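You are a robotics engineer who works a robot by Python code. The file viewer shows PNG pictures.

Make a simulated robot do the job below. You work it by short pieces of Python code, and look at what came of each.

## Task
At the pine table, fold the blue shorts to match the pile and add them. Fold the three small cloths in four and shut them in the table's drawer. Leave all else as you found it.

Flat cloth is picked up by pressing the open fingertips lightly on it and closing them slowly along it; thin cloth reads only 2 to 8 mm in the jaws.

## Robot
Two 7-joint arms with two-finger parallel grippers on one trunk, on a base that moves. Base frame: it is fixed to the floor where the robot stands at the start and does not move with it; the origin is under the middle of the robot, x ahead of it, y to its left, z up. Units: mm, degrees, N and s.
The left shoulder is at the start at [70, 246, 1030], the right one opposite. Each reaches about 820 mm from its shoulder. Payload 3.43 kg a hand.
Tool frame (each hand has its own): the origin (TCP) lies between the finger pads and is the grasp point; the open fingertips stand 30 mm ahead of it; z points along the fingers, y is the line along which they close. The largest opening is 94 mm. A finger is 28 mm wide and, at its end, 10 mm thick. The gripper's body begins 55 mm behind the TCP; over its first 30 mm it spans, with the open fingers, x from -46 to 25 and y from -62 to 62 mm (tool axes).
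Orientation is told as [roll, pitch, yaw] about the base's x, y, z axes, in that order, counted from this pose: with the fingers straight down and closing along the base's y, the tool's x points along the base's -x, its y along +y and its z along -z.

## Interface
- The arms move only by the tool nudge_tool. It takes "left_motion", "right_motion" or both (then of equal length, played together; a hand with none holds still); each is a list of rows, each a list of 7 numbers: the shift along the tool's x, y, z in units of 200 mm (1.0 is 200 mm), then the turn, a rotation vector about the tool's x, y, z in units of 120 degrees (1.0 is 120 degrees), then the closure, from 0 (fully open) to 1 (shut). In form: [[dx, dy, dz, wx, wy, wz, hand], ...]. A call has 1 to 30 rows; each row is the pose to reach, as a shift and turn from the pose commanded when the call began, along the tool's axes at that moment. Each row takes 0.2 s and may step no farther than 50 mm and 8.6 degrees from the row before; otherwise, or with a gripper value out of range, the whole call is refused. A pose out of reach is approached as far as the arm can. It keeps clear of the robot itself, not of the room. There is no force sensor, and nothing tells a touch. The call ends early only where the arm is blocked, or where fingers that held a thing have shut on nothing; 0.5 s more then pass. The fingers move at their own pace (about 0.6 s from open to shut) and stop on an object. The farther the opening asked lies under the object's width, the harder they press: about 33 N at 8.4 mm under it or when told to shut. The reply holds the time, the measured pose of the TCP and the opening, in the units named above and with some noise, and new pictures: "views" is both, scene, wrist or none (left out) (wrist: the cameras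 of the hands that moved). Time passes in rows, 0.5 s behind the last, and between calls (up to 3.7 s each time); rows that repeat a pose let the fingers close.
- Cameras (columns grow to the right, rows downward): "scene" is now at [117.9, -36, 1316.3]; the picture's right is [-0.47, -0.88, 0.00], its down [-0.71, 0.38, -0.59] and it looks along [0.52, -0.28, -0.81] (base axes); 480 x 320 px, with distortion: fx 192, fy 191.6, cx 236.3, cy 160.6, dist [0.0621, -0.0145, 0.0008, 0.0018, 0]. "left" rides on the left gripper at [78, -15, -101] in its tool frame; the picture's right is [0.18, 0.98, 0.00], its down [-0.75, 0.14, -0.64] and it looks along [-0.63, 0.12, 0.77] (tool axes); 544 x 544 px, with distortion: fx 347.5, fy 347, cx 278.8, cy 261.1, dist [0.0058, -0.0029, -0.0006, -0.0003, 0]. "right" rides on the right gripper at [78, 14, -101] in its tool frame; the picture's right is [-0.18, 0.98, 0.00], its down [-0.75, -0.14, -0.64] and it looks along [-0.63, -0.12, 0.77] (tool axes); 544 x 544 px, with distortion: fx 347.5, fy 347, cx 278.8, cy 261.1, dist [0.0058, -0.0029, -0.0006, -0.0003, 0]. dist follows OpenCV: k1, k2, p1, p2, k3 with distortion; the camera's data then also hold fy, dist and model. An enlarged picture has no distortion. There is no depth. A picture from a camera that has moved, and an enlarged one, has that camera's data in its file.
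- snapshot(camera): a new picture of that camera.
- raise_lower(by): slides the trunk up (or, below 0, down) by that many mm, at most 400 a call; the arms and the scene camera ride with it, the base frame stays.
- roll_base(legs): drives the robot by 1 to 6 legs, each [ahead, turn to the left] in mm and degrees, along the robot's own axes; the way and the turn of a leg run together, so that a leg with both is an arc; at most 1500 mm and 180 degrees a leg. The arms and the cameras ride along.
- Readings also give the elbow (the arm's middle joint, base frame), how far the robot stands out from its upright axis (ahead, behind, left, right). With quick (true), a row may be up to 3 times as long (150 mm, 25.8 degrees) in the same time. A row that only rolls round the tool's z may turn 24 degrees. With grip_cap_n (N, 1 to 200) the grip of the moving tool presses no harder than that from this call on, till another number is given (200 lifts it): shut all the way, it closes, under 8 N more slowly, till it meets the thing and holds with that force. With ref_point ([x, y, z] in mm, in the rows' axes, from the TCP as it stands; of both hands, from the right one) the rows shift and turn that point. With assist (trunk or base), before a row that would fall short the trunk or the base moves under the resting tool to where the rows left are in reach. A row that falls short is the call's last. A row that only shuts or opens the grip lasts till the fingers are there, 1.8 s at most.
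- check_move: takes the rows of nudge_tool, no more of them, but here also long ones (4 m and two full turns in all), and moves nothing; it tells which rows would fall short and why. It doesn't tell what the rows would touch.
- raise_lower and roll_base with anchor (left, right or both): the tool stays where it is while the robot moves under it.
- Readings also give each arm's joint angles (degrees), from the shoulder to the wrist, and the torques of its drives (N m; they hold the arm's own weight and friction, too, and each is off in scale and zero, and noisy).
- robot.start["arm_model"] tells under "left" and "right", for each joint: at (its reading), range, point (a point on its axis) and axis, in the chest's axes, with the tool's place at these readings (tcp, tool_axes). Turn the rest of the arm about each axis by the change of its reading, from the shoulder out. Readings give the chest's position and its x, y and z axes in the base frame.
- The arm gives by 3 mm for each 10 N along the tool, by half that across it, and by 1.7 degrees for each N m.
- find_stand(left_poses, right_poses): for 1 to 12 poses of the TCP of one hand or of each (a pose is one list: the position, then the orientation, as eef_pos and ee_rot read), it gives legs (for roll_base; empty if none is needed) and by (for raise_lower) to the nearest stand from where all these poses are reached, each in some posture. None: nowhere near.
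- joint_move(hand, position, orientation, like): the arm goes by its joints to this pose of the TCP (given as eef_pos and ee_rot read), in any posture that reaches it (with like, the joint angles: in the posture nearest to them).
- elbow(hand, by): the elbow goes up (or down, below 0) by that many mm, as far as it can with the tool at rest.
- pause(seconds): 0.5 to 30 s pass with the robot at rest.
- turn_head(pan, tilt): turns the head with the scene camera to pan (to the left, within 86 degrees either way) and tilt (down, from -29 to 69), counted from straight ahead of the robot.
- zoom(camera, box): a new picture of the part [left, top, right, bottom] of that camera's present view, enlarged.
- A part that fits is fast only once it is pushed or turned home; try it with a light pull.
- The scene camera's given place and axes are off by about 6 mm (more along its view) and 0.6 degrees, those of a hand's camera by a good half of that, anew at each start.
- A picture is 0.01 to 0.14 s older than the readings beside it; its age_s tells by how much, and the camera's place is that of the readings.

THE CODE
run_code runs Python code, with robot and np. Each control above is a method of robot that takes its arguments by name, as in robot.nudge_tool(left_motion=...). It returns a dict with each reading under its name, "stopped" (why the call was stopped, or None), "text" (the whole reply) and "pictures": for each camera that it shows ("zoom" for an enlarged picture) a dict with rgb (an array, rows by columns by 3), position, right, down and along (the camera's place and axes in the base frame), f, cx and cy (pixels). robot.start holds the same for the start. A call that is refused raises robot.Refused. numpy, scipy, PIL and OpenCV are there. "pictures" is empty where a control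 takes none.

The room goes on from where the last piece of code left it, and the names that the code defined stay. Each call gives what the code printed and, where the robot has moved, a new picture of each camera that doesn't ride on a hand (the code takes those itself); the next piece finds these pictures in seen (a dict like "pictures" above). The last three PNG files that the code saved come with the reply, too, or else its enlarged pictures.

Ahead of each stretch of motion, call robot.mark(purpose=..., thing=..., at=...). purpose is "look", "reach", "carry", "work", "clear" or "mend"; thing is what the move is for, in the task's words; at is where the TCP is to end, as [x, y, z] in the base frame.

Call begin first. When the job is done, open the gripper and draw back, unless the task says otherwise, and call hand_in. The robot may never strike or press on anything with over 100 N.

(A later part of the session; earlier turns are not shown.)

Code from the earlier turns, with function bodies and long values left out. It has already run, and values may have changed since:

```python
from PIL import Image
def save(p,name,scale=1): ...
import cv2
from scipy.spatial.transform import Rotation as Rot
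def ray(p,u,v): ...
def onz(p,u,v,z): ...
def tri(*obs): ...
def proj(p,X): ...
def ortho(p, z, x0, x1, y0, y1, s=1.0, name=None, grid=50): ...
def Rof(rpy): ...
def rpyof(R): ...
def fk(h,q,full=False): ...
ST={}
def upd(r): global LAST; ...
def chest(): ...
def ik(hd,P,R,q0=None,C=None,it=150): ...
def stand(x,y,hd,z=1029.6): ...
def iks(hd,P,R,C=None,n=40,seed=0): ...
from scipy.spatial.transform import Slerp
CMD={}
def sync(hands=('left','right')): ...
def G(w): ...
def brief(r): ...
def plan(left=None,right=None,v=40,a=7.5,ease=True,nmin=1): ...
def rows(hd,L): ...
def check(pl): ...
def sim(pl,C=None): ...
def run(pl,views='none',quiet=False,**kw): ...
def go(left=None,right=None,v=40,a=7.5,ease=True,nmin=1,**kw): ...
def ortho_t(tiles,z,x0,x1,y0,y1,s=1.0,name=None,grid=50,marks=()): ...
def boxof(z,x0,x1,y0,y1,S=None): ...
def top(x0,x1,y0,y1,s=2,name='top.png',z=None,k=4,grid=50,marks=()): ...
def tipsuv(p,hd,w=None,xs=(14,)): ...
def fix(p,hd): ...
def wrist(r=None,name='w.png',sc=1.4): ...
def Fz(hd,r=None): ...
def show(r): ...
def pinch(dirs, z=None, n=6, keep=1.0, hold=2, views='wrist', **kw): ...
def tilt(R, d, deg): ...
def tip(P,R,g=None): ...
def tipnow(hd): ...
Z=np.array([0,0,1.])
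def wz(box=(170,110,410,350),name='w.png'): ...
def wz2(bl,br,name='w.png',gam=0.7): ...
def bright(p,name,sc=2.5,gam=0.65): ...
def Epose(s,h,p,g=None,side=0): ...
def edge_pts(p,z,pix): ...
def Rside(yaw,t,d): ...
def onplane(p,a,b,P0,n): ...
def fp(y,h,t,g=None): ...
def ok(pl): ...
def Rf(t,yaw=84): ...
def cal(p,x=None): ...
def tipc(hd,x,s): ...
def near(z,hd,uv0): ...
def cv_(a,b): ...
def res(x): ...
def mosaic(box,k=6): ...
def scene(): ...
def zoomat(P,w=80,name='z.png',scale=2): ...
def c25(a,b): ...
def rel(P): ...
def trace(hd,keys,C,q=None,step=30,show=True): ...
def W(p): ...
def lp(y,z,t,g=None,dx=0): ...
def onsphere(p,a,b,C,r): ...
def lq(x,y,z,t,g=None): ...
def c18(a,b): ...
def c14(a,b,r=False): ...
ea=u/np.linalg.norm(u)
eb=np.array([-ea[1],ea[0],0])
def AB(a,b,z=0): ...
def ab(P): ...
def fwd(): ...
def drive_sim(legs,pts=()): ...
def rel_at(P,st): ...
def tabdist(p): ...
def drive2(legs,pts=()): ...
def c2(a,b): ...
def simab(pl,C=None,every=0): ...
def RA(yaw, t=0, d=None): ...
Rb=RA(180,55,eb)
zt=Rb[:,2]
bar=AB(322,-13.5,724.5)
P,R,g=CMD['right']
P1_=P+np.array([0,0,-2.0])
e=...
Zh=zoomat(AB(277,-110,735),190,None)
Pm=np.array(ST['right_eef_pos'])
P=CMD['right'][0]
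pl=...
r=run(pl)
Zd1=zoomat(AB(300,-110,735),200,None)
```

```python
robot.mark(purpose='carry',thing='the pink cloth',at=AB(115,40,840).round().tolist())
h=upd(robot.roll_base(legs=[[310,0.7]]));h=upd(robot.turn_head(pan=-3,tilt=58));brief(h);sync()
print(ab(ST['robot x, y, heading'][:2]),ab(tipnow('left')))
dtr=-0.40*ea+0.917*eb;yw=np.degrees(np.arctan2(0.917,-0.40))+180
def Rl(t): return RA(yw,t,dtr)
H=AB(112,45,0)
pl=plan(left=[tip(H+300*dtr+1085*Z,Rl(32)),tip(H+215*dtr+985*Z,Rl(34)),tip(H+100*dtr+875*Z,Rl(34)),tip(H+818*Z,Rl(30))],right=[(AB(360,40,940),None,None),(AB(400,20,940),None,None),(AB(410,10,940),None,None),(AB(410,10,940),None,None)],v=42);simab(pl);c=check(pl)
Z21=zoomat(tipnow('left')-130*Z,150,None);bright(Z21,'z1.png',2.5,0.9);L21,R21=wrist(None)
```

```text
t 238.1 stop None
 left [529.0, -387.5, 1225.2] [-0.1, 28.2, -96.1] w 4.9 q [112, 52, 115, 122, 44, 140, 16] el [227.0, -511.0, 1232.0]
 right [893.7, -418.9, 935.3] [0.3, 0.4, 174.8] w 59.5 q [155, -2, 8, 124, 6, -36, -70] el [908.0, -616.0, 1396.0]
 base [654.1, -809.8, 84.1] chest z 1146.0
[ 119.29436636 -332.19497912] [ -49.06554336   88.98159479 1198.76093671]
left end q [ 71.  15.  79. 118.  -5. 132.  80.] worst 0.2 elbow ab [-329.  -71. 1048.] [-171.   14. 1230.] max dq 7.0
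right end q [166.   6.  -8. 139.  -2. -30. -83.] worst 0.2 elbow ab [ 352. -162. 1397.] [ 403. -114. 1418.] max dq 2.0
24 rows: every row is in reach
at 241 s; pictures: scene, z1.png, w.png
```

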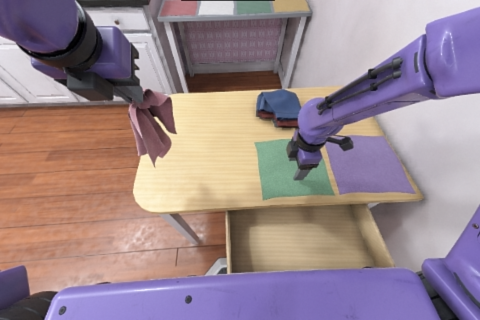

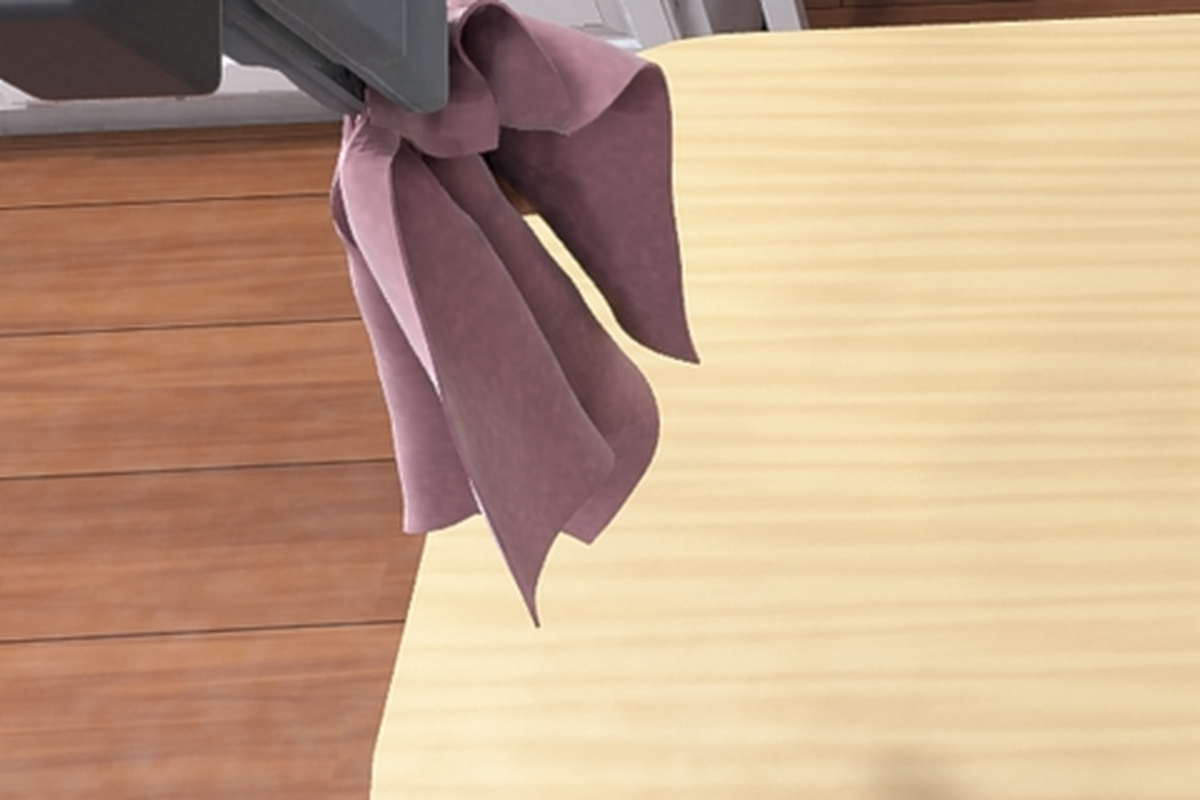

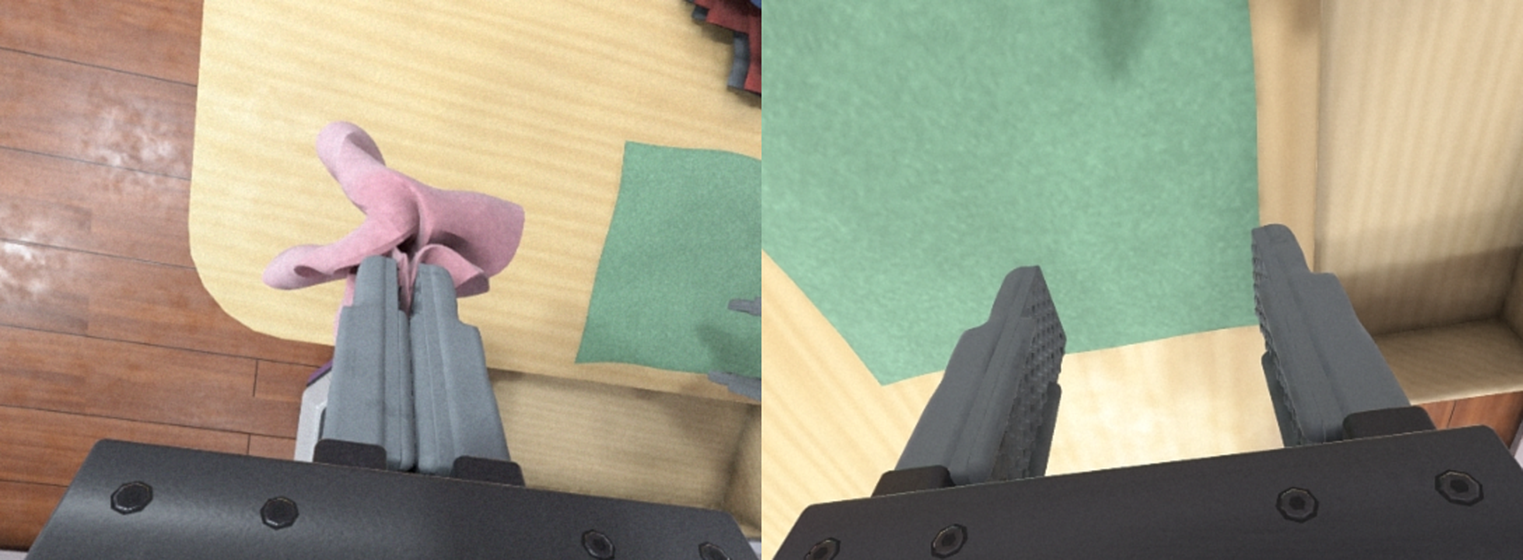

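```python
s=robot.snapshot(camera='scene');print(s['text'][:600])
T=tipnow('left');print(ab(T).round(),ab(tipnow('right')).round())
for nm,(a,b) in dict(P3=(698,363),P1=(537,628),P2=(590,545),P3top=(660,65)).items():
    for rr in((170,200) if nm in('P3','P1') else (260,) if nm=='P2' else (80,)):
        print(nm,rr,[ab(x).round() for x in onsphere(Z21,*c25(a,b),T,rr)])
print('wing top',[ab(tri((Z21,*c25(660,68)),(L21,*c14(a,b)))[0]).round() for a,b in[(522,208),(515,262),(490,280)]],[tri((Z21,*c25(660,68)),(L21,*c14(a,b)))[1] for a,b in[(522,208),(515,262),(490,280)]])
z=fix(robot.zoom(camera='left',box=[170,70,400,300])['pictures']['zoom'],'left');im=z['rgb'].copy()
o,d=ray(Z21,*c25(698,363))
for t in range(330,620,20):
    x_,y_=proj(z,o+d*t)[0];cv2.circle(im,(int(x_),int(y_)),2,(255,0,0),-1)
    if t%60==30: cv2.putText(im,str(t),(int(x_)+3,int(y_)),0,0.35,(255,0,0),1)
Image.fromarray(im).resize((1000,1000),Image.LANCZOS).save('l.png')
print([(t,ab(o+d*t).round().tolist()) for t in(390,450,510,570)])
```

```text
taken
[ -49.   89. 1199.] [317.  81. 905.]
P3 170 [array([  47.,  -45., 1240.]), array([ -31.,  131., 1035.])]
P3 200 [array([  56.,  -68., 1265.]), array([ -40.,  153., 1009.])]
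P1 170 [array([  10.,  -70., 1199.]), array([ -63.,   26., 1042.])]
P1 200 [array([  27.,  -93., 1235.]), array([ -80.,   48., 1006.])]
P2 260 [array([  62., -122., 1301.]), array([-95., 121., 945.])]
P3top 80 [array([  21.,   56., 1218.]), array([ -10.,  140., 1150.])]
wing top [array([  -5.,  128., 1159.]), array([  -3.,  110., 1171.]), array([  -7.,  104., 1172.])] [[0.9, 0.9], [3.9, 3.9], [9.2, 9.2]]
[(390, [13.0, 31.0, 1150.0]), (450, [-3.0, 69.0, 1107.0]), (510, [-20.0, 107.0, 1063.0]), (570, [-36.0, 144.0, 1019.0])]
at 241 s; pictures: l.png
```

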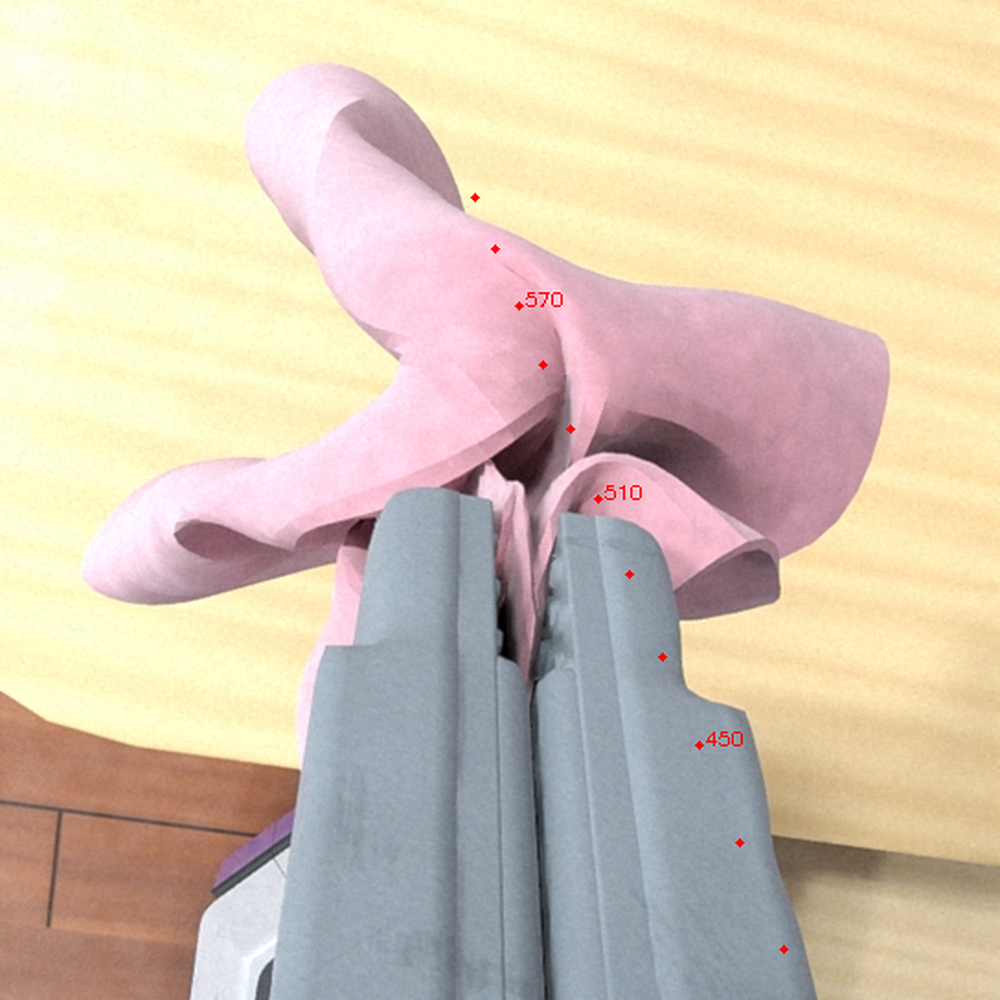

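```python
Rr=RA(180,78,-ea)
robot.mark(purpose='reach',thing='the pink cloth',at=AB(0,125,1060).round().tolist())
pl=plan(right=[tip(AB(200,110,1000),RA(180,40,-ea),G(50)),tip(AB(80,125,1055),Rr,G(46))],v=45,a=8);simab(pl);ok(pl)
r=run(pl,views='wrist');sync();L22,R22=wrist(r,None)
im=R22['rgb'].copy()
Z22=zoomat(AB(-20,120,1080),130,None);bright(Z22,'z1.png',2.5,0.9)
for t in range(450,640,20):
    x_,y_=proj(R22,o+d*t)[0];cv2.circle(im,(int(x_),int(y_)),1,(255,0,0),-1)
    if t%60==30: cv2.putText(im,str(t),(int(x_)+3,int(y_)),0,0.3,(255,0,0),1)
Image.fromarray(im).resize((980,980),Image.LANCZOS).save('r.png')
```

```text
right end q [ 115.   44.   54.  113.   36.  -34. -107.] worst 0.1 elbow ab [ 370. -125. 1226.] [ 553.  -50. 1399.] max dq 10.0
t 244.3 stop None
 left [529.1, -387.4, 1225.2] [-0.1, 28.2, -96.1] w 4.9 q [112, 52, 115, 122, 44, 140, 16] el [227.0, -511.0, 1231.0]
 right [691.1, -354.7, 1061.1] [-0.9, -78.0, 174.7] w 46.5 q [116, 44, 54, 114, 37, -34, -108] el [1114.0, -575.0, 1227.0]
 base [654.1, -809.8, 84.1] chest z 1145.2
right joints allow a turn about the tool's z of: [300.0, -140.0]
at 244 s; pictures: scene, z1.png, r.png
```

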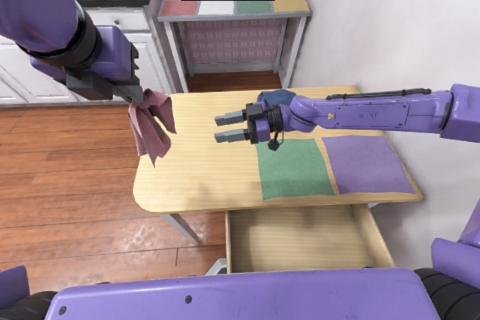

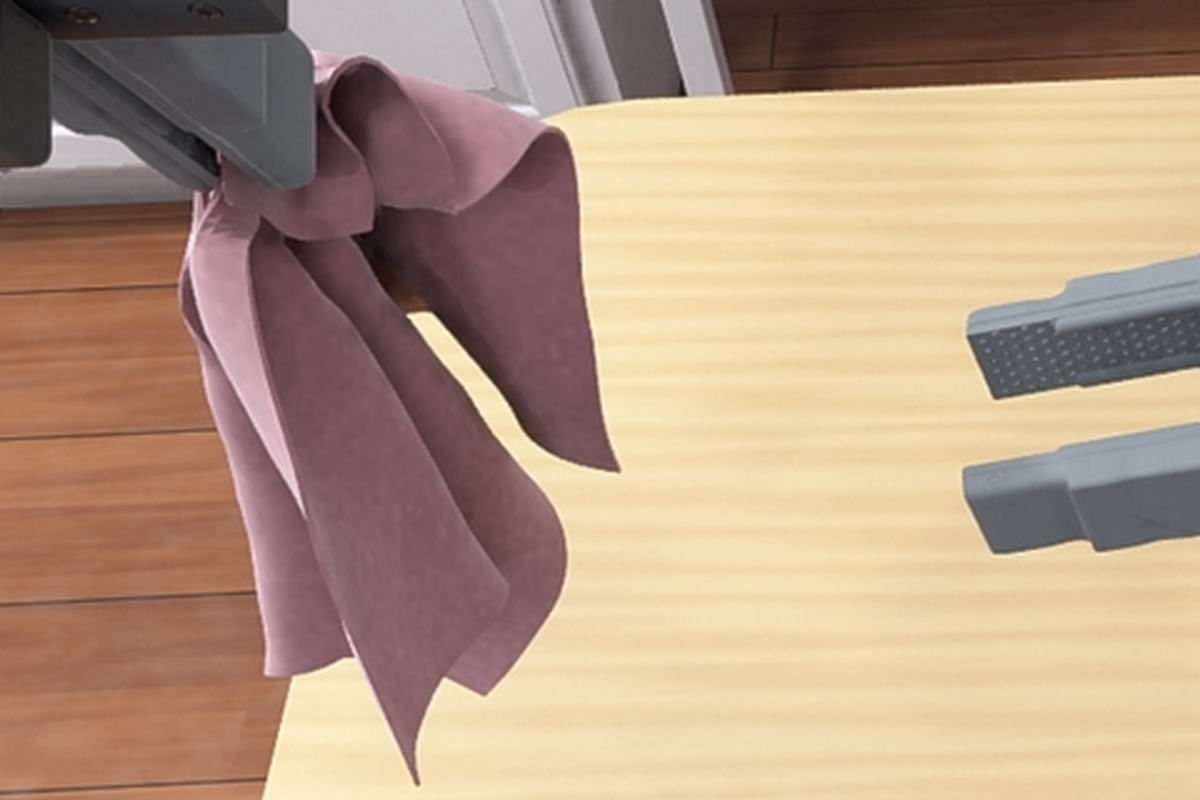

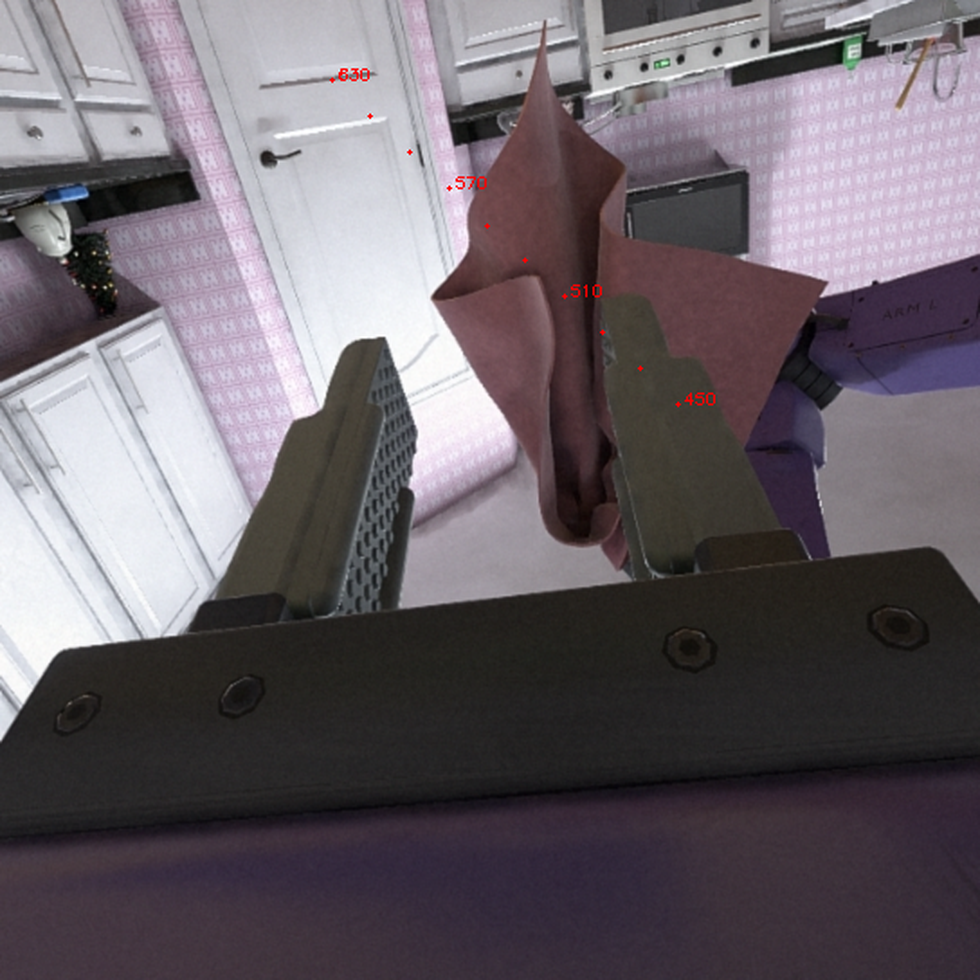

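```python
X3=tri((Z22,*c25(619,471)),(R22,*c18(538,277)));print(ab(X3[0]).round(1),X3[1])
print('P1',[ab(tri((Z22,*c25(418,785)),(R22,*c18(826,282)))[0]).round()],'P2',ab(tri((Z22,*c25(486,695)),(R22,*c18(546,20)))[0]).round())
def match(pa,uva,pb,poly):
    best=None
    for (x0,y0),(x1,y1) in zip(poly[:-1],poly[1:]):
        for f in np.linspace(0,1,25):
            X,e=tri((pa,*uva),(pb,x0+(x1-x0)*f,y0+(y1-y0)*f))
            if best is None or e[0]<best[1]: best=(X,e[0])
    return ab(best[0]).round(),best[1]
low=[c18(*p) for p in[(538,277),(490,287),(432,298)]];up=[c18(*p) for p in[(538,277),(551,320),(553,380),(545,450),(542,520)]]
for p in[(575,462),(530,435),(480,370),(430,312)]: print('low',match(Z22,c25(*p),R22,low))
for p in[(602,420),(590,340),(580,250)]: print('up',match(Z22,c25(*p),R22,up))
z=fix(robot.zoom(camera='right',box=[210,90,390,270])['pictures']['zoom'],'right');bright(z,'r.png',1.6,0.7)
```

```text
[ -19.5  116.  1054.3] [0.7, 0.7]
P1 [array([-4.500e+01,  1.000e+00,  1.081e+03])] P2 [-81. 100. 969.]
low (array([ -31.,  119., 1056.]), 0.1)
low (array([ -44.,  128., 1059.]), 0.1)
low (array([ -60.,  149., 1063.]), 0.2)
low (array([ -76.,  168., 1066.]), 0.7)
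up (array([ -17.,  114., 1079.]), 0.1)
up (array([ -14.,  118., 1104.]), 0.2)
up (array([ -10.,  124., 1128.]), 0.1)
at 244 s; pictures: r.png
```

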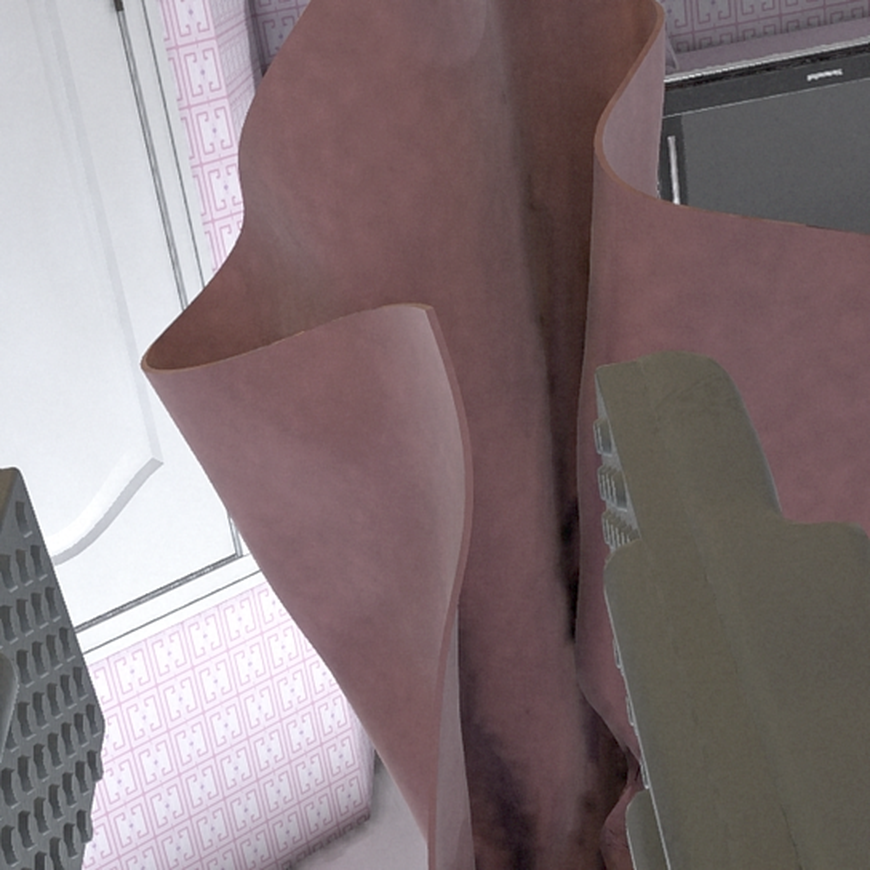

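```python
Rr=RA(176,80,Rot.from_euler('z',-4,degrees=True).apply(-ea))
pl=plan(right=[tip(AB(10,119,1068),Rr,G(40)),tip(AB(-42,122,1066),Rr,G(36))],v=[35,22]);ok(pl)
r=run(pl,views='wrist',quiet=True);_,Ra=wrist(r,'w0.png')
P,R,g=CMD['right'];r=run({'right':[(P,R,G(w)) for w in(22,8,0,0)]},views='wrist');_,Ra=wrist(r)
Z22=zoomat(AB(-20,120,1080),130,None);bright(Z22,'z1.png',2,0.9)
```

```text
t 248.3 stop None
 left [529.0, -387.4, 1225.2] [-0.1, 28.2, -96.1] w 4.9 q [112, 52, 115, 122, 44, 140, 16] el [227.0, -511.0, 1231.0]
 right [570.1, -346.5, 1072.0] [1.5, -79.9, 168.8] w 5.2 q [102, 28, 71, 108, 40, -13, -119] el [1049.0, -514.0, 1193.0]
 base [654.1, -809.8, 84.1] chest z 1145.2
right joints allow a turn about the tool's z of: [310.0, -150.0]
at 249 s; pictures: scene, w0.png, w.png, z1.png
```

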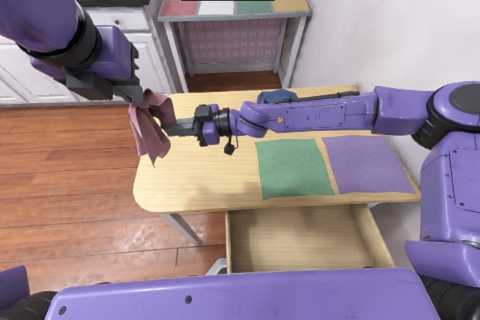

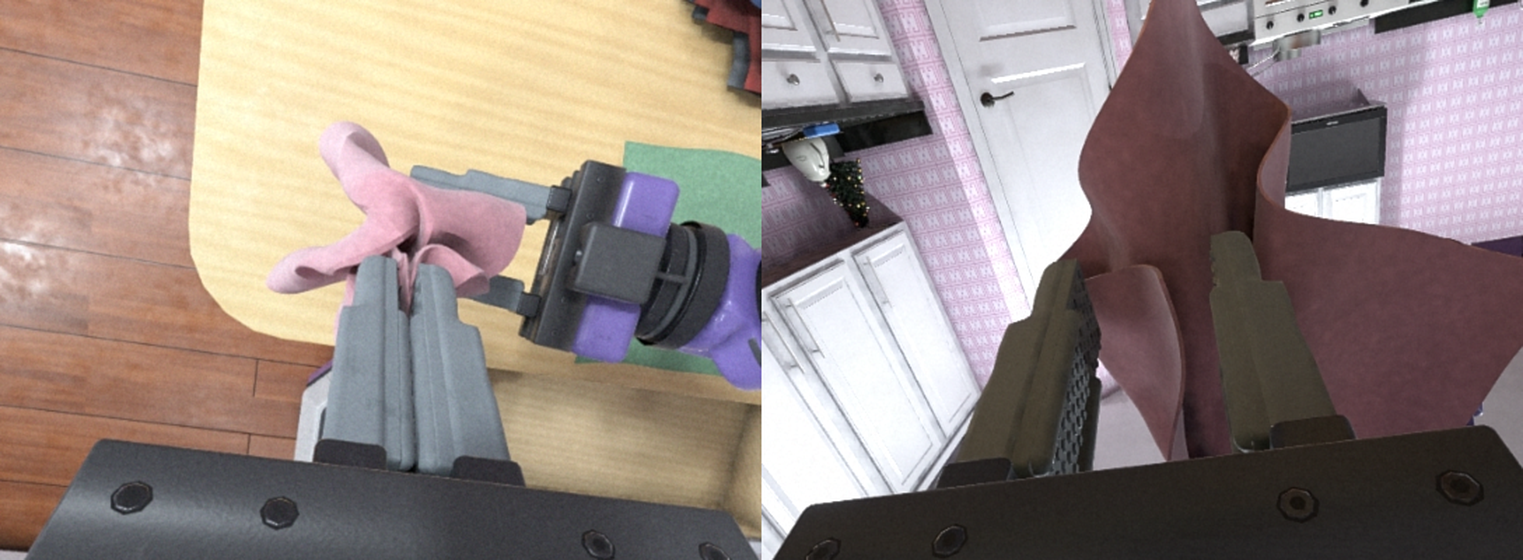

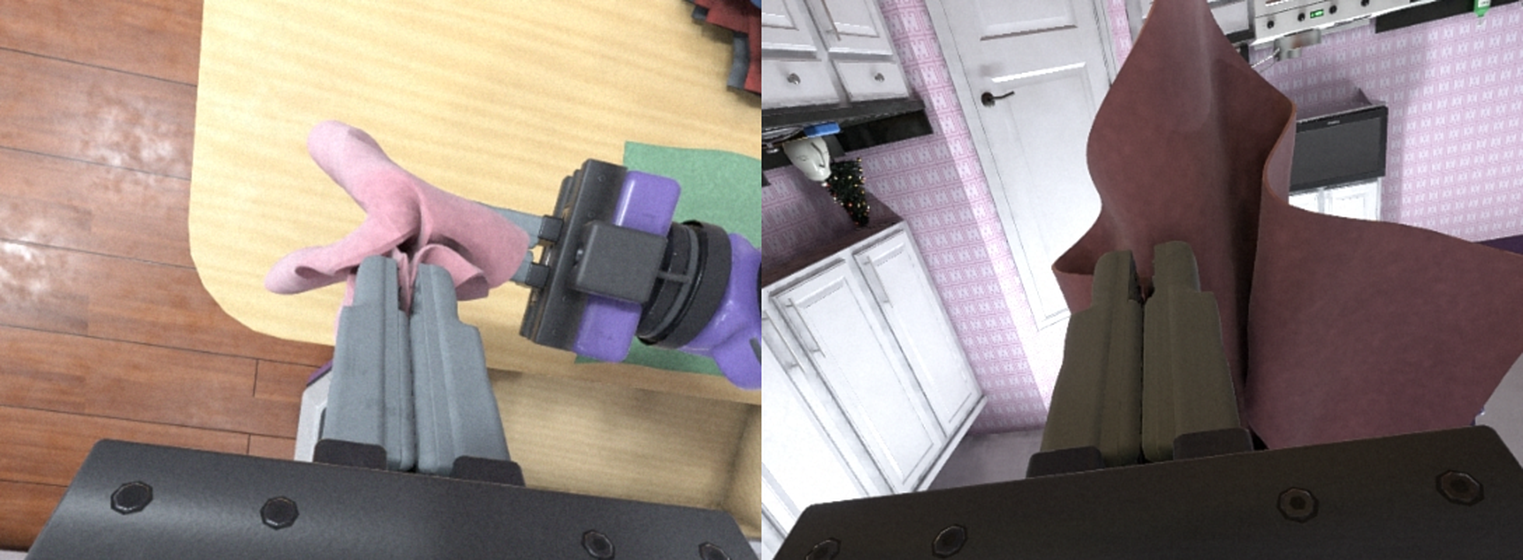

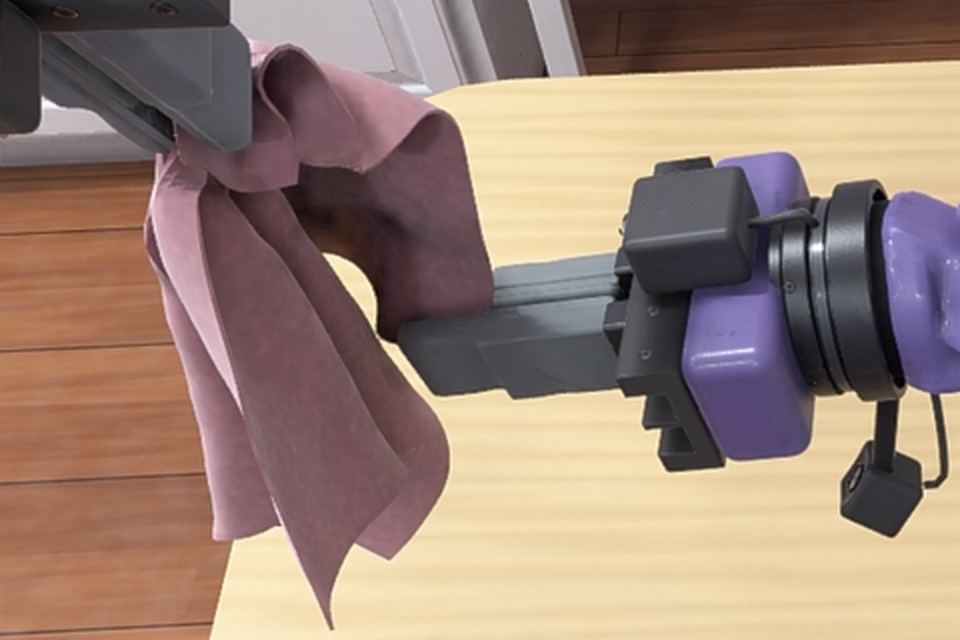

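```python
print(ST.keys())
for h in ['left','right']:
    print(h, ab(tipnow(h)), CMD[h][2])
```

```text
dict_keys(['stopped', 'text', 'time_s', 'left_eef_pos', 'left_ee_rot', 'left_gripper_width', 'left_joint angles', 'left_joint torques', 'left_elbow', 'right_eef_pos', 'right_ee_rot', 'right_gripper_width', 'right_joint angles', 'right_joint torques', 'right_elbow', 'trunk travel left (down, up)', 'robot x, y, heading', 'stands out', 'chest position', 'chest axes', 'head pan, tilt', 'cut short', "left joints allow a turn about the tool's z of", "right joints allow a turn about the tool's z of", 'right hand out of reach, approached as far as the arm can', 'left hand out of reach, approached as far as the arm can', 'stopped in leg 2', 'stopped in leg 1'])
left [ -49.07594312   89.08105254 1198.76093671] 1.0
right [ -41.90588026  121.76657279 1066.74080103] 1.0
at 249 s; pictures: none, as the robot has not moved
```

```python
p=scene(); bright(p,'s.png')
L,R=wrist(None,'w.png')
```

```text
at 249 s; pictures: s.png, w.png
```

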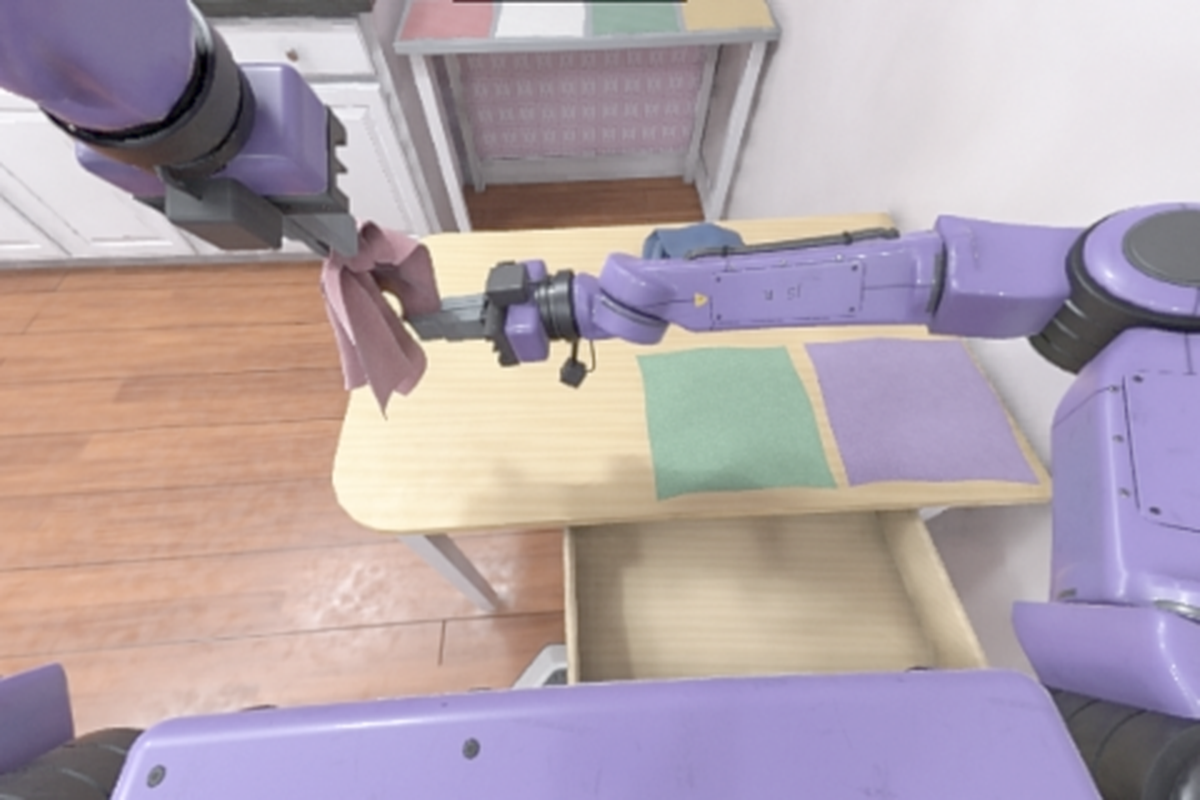

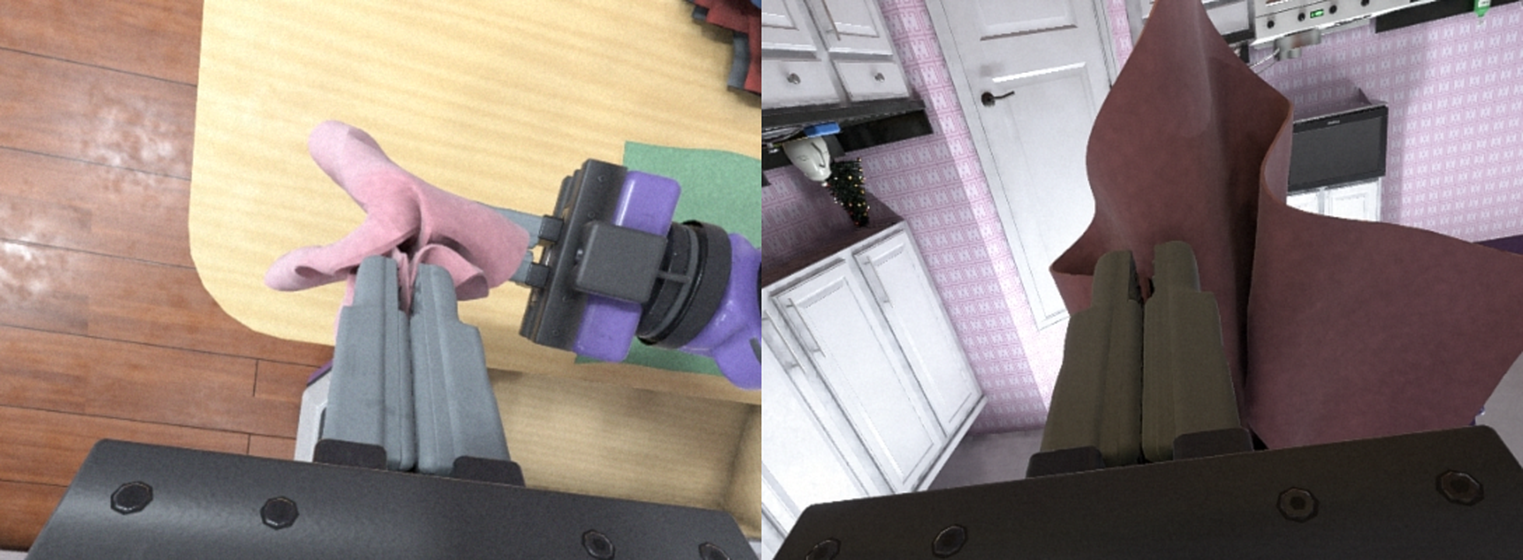

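```python
sync()
PL,RL,_=CMD['left']; PR,RR,_=CMD['right']
print(ST['chest position'],ST['left_joint angles'],ST['right_joint angles'])
for yaw in (0,180):
  for tl in (75,):
    Rg=RA(yaw,tl,ea)
    Rm=Slerp([0,1],Rot.from_matrix(np.array([RL,Rg])))([0.15,0.6]).as_matrix()
    Rr=RA(180,15,-ea)
    Rrm=Slerp([0,1],Rot.from_matrix(np.array([RR,Rr])))([0.15,0.6]).as_matrix()
    pl=plan(left=[(PL,RL,G(45)),tip(AB(-85,75,1215),Rm[0],G(50)),tip(AB(-130,90,1120),Rm[1],G(50)),tip(AB(-100,130,975),Rg,G(50))],
            right=[(PR,RR,1),tip(AB(-15,125,1085),Rrm[0],1),tip(AB(40,130,1150),Rrm[1],1),tip(AB(70,130,1190),Rr,1)])
    print(yaw,tl);simab(pl);check(pl)
```

```text
[656.4, -807.8, 1145.2] [112.0, 52.0, 114.8, 122.0, 43.5, 140.0, 16.5] [102.4, 28.5, 70.8, 107.7, 39.8, -12.8, -118.7]
0 75
left end q [ 50.  78. 116. 100. 136.  79.  62.] worst 0.0 elbow ab [-407. -192. 1101.] [-336.  -79. 1230.] max dq 6.0
right end q [156.  -0.  44.  77.  22. -90. -23.] worst 0.1 elbow ab [ 347. -124. 1199.] [ 480.    3. 1402.] max dq 9.0
19 rows: every row is in reach
180 75
left end q [  79.   79.   84.  100.  144.   77. -123.] worst 0.1 elbow ab [-416. -303. 1127.] [-339.  -81. 1228.] max dq 14.0
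right end q [156.  -0.  43.  77.  22. -90. -23.] worst 0.3 elbow ab [ 347. -124. 1201.] [ 479.    3. 1402.] max dq 11.0
15 rows: every row is in reach
at 249 s; pictures: scene
```

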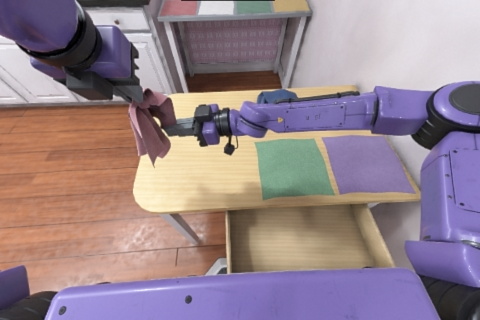

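```python
for hd in('left','right'):
    m=robot.start['arm_model'][hd]
    print(hd,[j['range'] for j in m['joints']] if 'joints' in m else m.keys())
for yaw in (0,180):
    Rg=RA(yaw,75,ea)
    Rm=Slerp([0,1],Rot.from_matrix(np.array([RL,Rg])))([0.15,0.6]).as_matrix()
    wl=[(PL,RL,G(45)),tip(AB(-85,75,1215),Rm[0],G(50)),tip(AB(-130,90,1120),Rm[1],G(50)),tip(AB(-100,130,975),Rg,G(50)),tip(AB(10,130,960),Rg,1),tip(AB(-70,100,1080),RA(yaw,10,ea),1),tip(AB(-70,200,930),RA(yaw,10,ea),1),tip(AB(-70,60,810),RA(yaw,10,ea),1)]
    for k in (5,6,7,8):
        simab(plan(left=wl[:k]))
```

```text
left dict_keys(['at', 'range', 'point', 'axis', 'slides', 'tcp', 'tool_axes'])
right dict_keys(['at', 'range', 'point', 'axis', 'slides', 'tcp', 'tool_axes'])
left end q [ 50.  68. 115. 108. 133.  60.  76.] worst 0.0 elbow ab [-406. -187. 1069.] [-336.  -79. 1230.] max dq 8.0
left end q [105.  60.  99. 114.  70. 122. 107.] worst 0.3 elbow ab [-406. -187. 1071.] [-336.  -79. 1230.] max dq 11.0
left end q [ 86.  50.  95.  97.  63. 103. 104.] worst 0.1 elbow ab [-406. -187. 1069.] [-329.  -53. 1231.] max dq 9.0
left end q [ 69.  67.  91. 125.  53.  85. 124.] worst 0.2 elbow ab [-406. -187. 1071.] [-330.  -53. 1231.] max dq 10.0
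left end q [  69.   69.   94.  108.  144.   57. -110.] worst 0.3 elbow ab [-416. -303. 1100.] [-339.  -81. 1228.] max dq 15.0
left end q [121.  60.  81. 114.  80. 112. -71.] worst 0.3 elbow ab [-416. -303. 1102.] [-339.  -81. 1228.] max dq 15.0
left end q [100.  50.  77.  97.  76.  92. -73.] worst 0.3 elbow ab [-416. -303. 1104.] [-327.  -53. 1229.] max dq 14.0
left end q [ 88.  65.  71. 125.  60.  76. -51.] worst 0.3 elbow ab [-416. -302. 1104.] [-328.  -53. 1229.] max dq 14.0
at 249 s; pictures: none, as the robot has not moved
```

```python
print(robot.start['arm_model']['left']['range'])
Rg=RA(0,75,ea); Rr=RA(180,15,-ea)
Rm=Slerp([0,1],Rot.from_matrix(np.array([RL,Rg])))([0.15,0.6]).as_matrix()
Rrm=Slerp([0,1],Rot.from_matrix(np.array([RR,Rr])))([0.15,0.6]).as_matrix()
pl=plan(left=[tip(AB(-85,75,1215),Rm[0],G(55)),tip(AB(-135,90,1120),Rm[1],G(55)),tip(AB(-100,130,975),Rg,G(55))],
        right=[tip(AB(-15,125,1085),Rrm[0],1),tip(AB(40,130,1150),Rrm[1],1),tip(AB(70,130,1190),Rr,1)])
pl['left']=[(PL,RL,G(45)),(PL-4*RL[:,2],RL,G(55))]+[(P,R,G(55)) for P,R,g in pl['left']]
pl['right']=[(PR,RR,1)]*2+pl['right']
ok(pl)
robot.mark(purpose='reach',thing='second corner of the pink cloth',at=pl['left'][-1][0].tolist())
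r=run(pl,views='wrist')
L,R=wrist(r,'w.png')
z1=zoomat(AB(60,130,1020),110,'z.png',2)
```

```text
[[-66.0, 170.0], [-23.0, 147.0], [-147.0, 147.0], [2.0, 144.0], [-164.0, 164.0], [-164.0, 164.0], [-172.0, 172.0]]
t 254.1 stop None
 left [455.1, -324.5, 982.7] [0.3, -75.0, -6.3] w 55.1 q [58, 79, 108, 100, 138, 79, 60] el [150.0, -608.0, 1109.0]
 right [660.9, -346.0, 1218.0] [-0.1, -15.0, 173.8] w 5.2 q [162, -7, 34, 78, 34, -89, -31] el [871.0, -646.0, 1410.0]
 base [654.1, -809.8, 84.1] chest z 1146.4
left joints allow a turn about the tool's z of: [240.0, -110.0]
right joints allow a turn about the tool's z of: [90.0, -230.0]
at 256 s; pictures: scene, w.png, z.png
```

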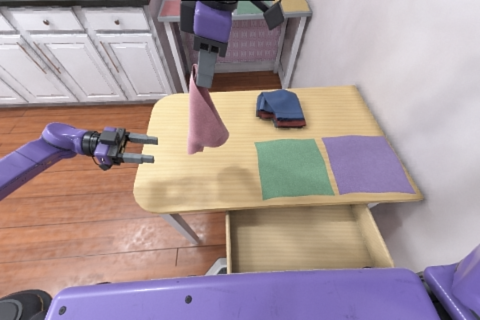

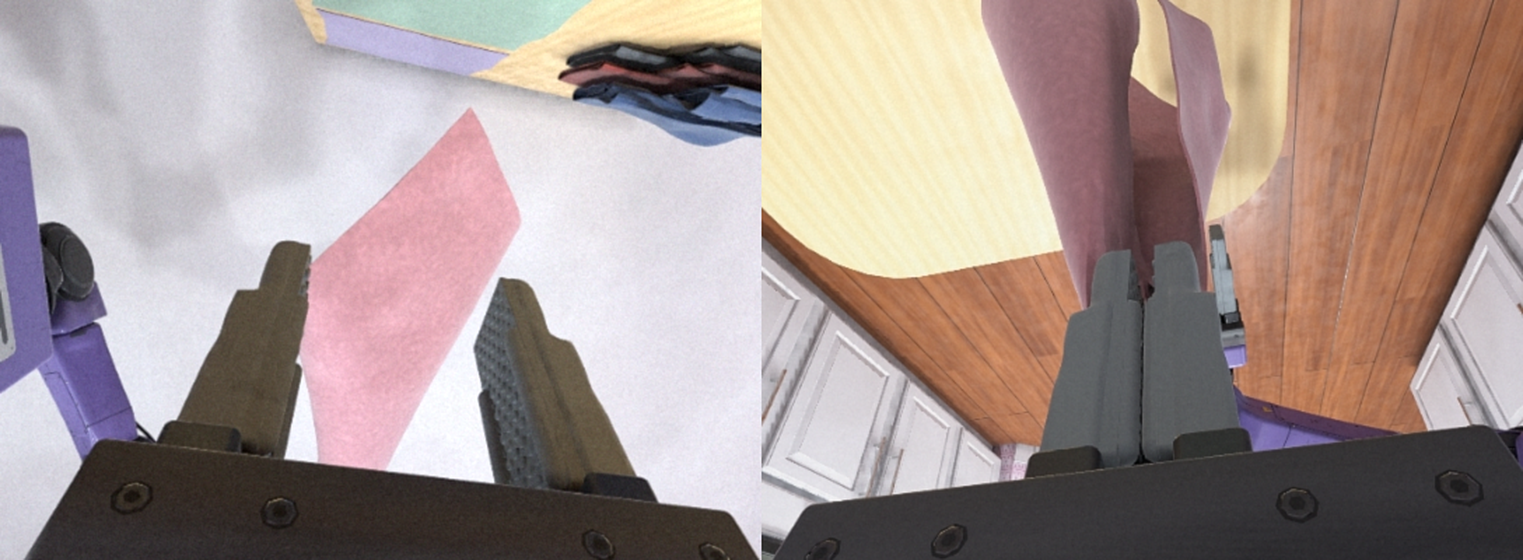

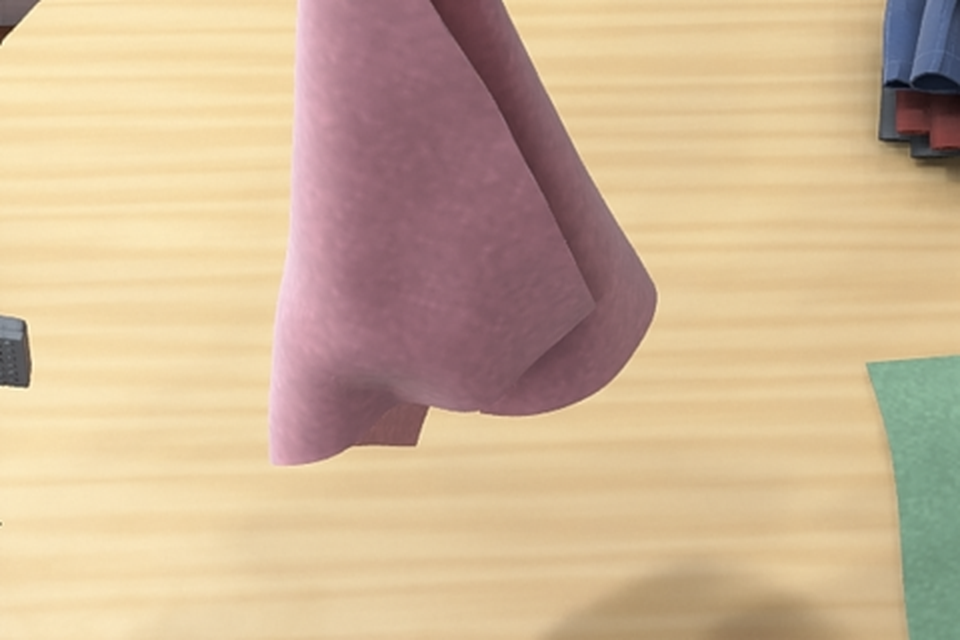

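```python
z1=zoomat(AB(60,130,1060),150,'z.png',2)
Pz=wz2((180,30,460,310),(130,0,390,260),'w.png')
print(z1['rgb'].shape,Pz[0]['rgb'].shape)
```

```text
(320, 480, 3) (544, 544, 3)
at 257 s; pictures: z.png, w.png
```

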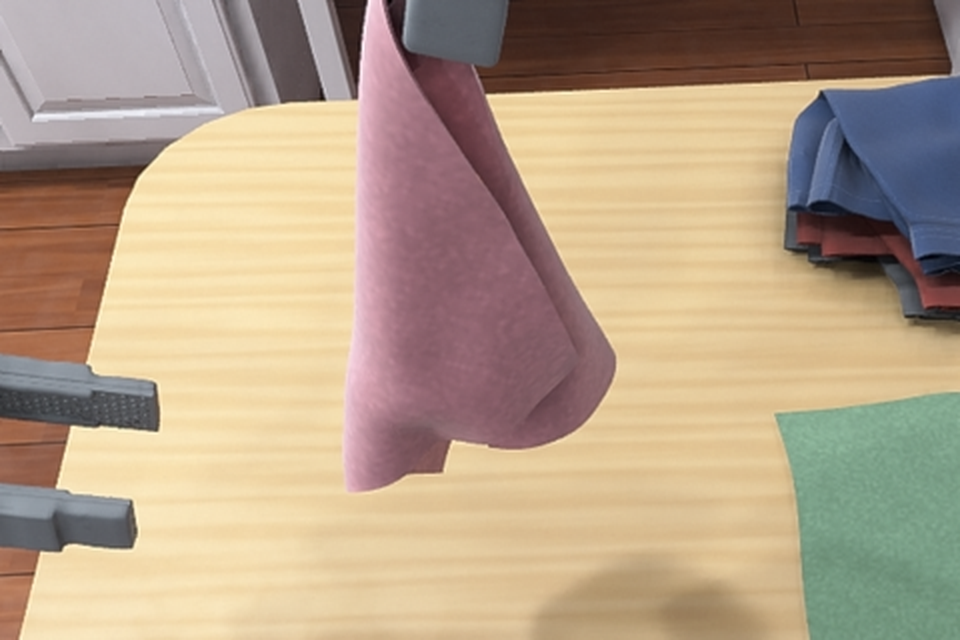

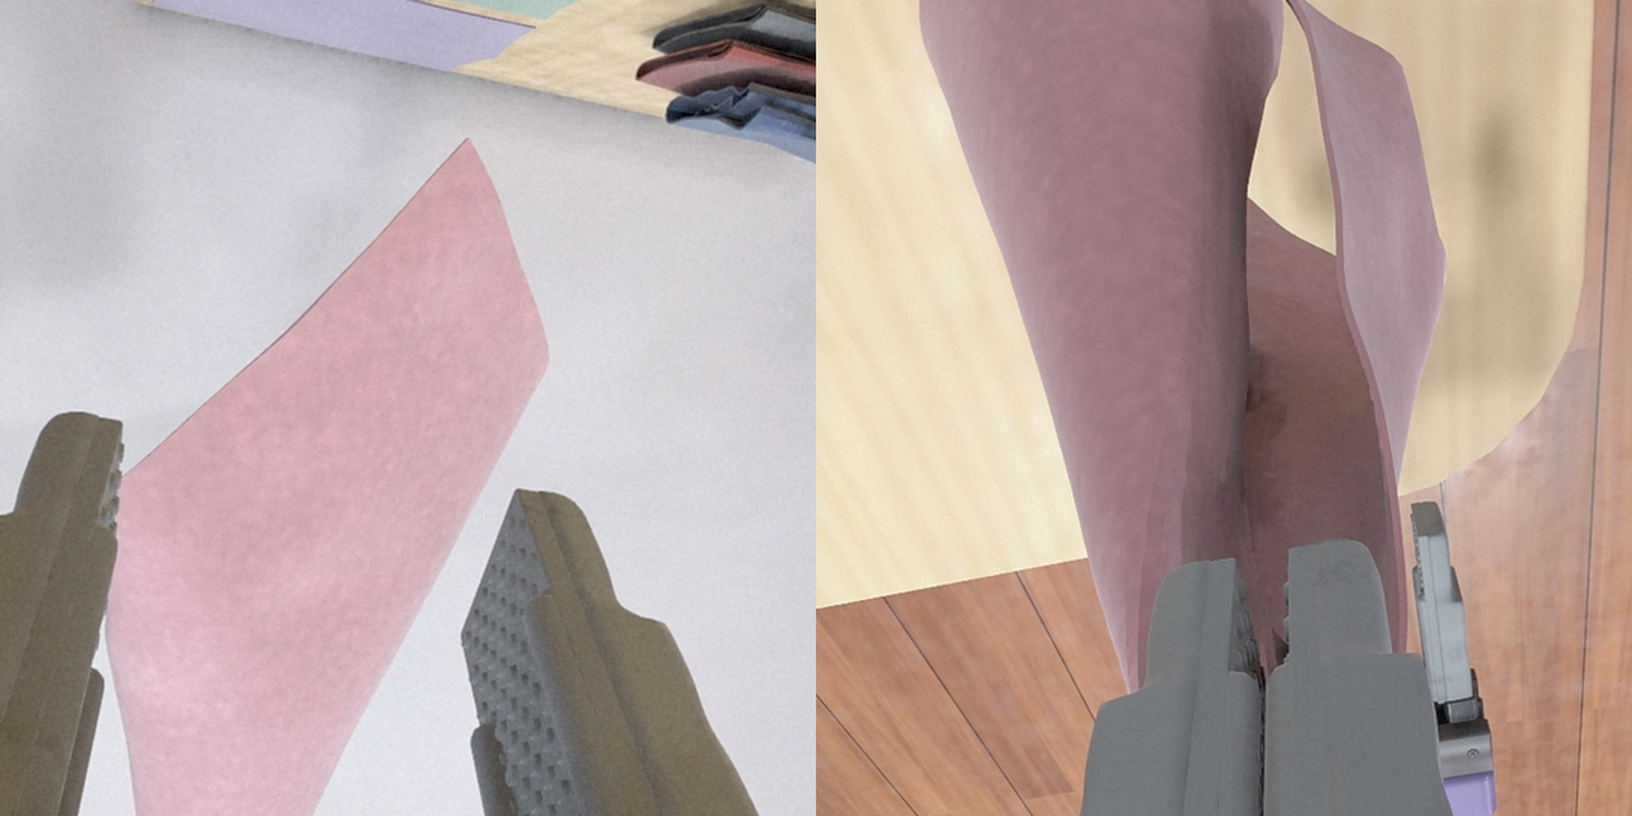

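```python
T3=tipnow('right')
for rr in (225,235,245):
    s=onsphere(z1,577/2,360/2,T3,rr); print(rr,[ab(x).round() for x in (s if isinstance(s,(list,tuple)) else [s])])
k,e=tri((z1,490/2,195/2),(Pz[1],(1341-816)/1.5,283/1.5));print('kink',ab(k).round(),e)
k,e=tri((z1,577/2,360/2),(Pz[1],(1290-816)/1.5,0/1.5));print('P4?',ab(k).round(),e)
k,e=tri((z1,443/2,472/2),(Pz[0],468/1.5,140/1.5));print('P1',ab(k).round(),e)
q,e,pts=ik('left',*CMD['left'][:2],np.array(ST['left_joint angles']),None,it=5);print([ab(p).round() for p in pts])
```

```text
225 [array([ 111.,  -75., 1272.]), array([ 96., 181., 971.])]
235 [array([ 112.,  -83., 1281.]), array([ 95., 188., 963.])]
245 [array([ 112.,  -90., 1289.]), array([ 95., 195., 954.])]
kink [  80.  117. 1131.] [5.9, 5.9]
P4? [  98.  117. 1048.] [1.5, 1.5]
P1 [ 21. 163. 909.] [0.6, 0.6]
[array([ -56., -260., 1146.]), array([-125., -260., 1146.]), array([-210., -246., 1137.]), array([-403., -184., 1109.]), array([-393.,  -77., 1082.]), array([-312.,  130., 1032.]), array([-259.,  130., 1018.])]
at 257 s; pictures: none, as the robot has not moved
```

```python
for a_,b_,z_,t_ in [(130,140,1160,45),(150,130,1160,50),(150,110,1160,55)]:
    pl=plan(right=[tip(AB(a_,b_,z_),RA(180,t_,ea),1)])
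    simab(pl);check(pl)
```

```text
right end q [ 141.  -23.   43.   53.   26. -158.   22.] worst 17.4 elbow ab [ 235. -132. 1333.] [ 327.  -77. 1405.] max dq 11.0
10 rows: right hand would fall short: row 9, 10 (row 9: the arm would meet the robot's body; short by 6.0 mm and 7.0 degrees; the last pose is in reach with the trunk moved by 100.0 mm; with assist the robot looks for a place from which the rows are in reach)
right end q [ 144.  -23.   42.   60.   24. -156.   21.] worst 10.2 elbow ab [ 236. -133. 1343.] [ 327.  -85. 1405.] max dq 10.0
10 rows: right hand would fall short: row 9, 10 (row 9: the arm would meet the robot's body; short by 7.0 mm and 7.0 degrees; the last pose is in reach with the trunk moved by 100.0 mm; with assist the robot looks for a place from which the rows are in reach)
right end q [ 147.  -23.   42.   64.   29. -160.   26.] worst 22.7 elbow ab [ 236. -133. 1352.] [ 328.  -93. 1405.] max dq 10.0
11 rows: right hand would fall short: row 9, 10, 11 (row 9: the arm would meet the robot's body; short by 3.0 mm and 4.0 degrees; the last pose is in reach with the trunk moved by 100.0 mm; with assist the robot looks for a place from which the rows are in reach)
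at 257 s; pictures: scene
```

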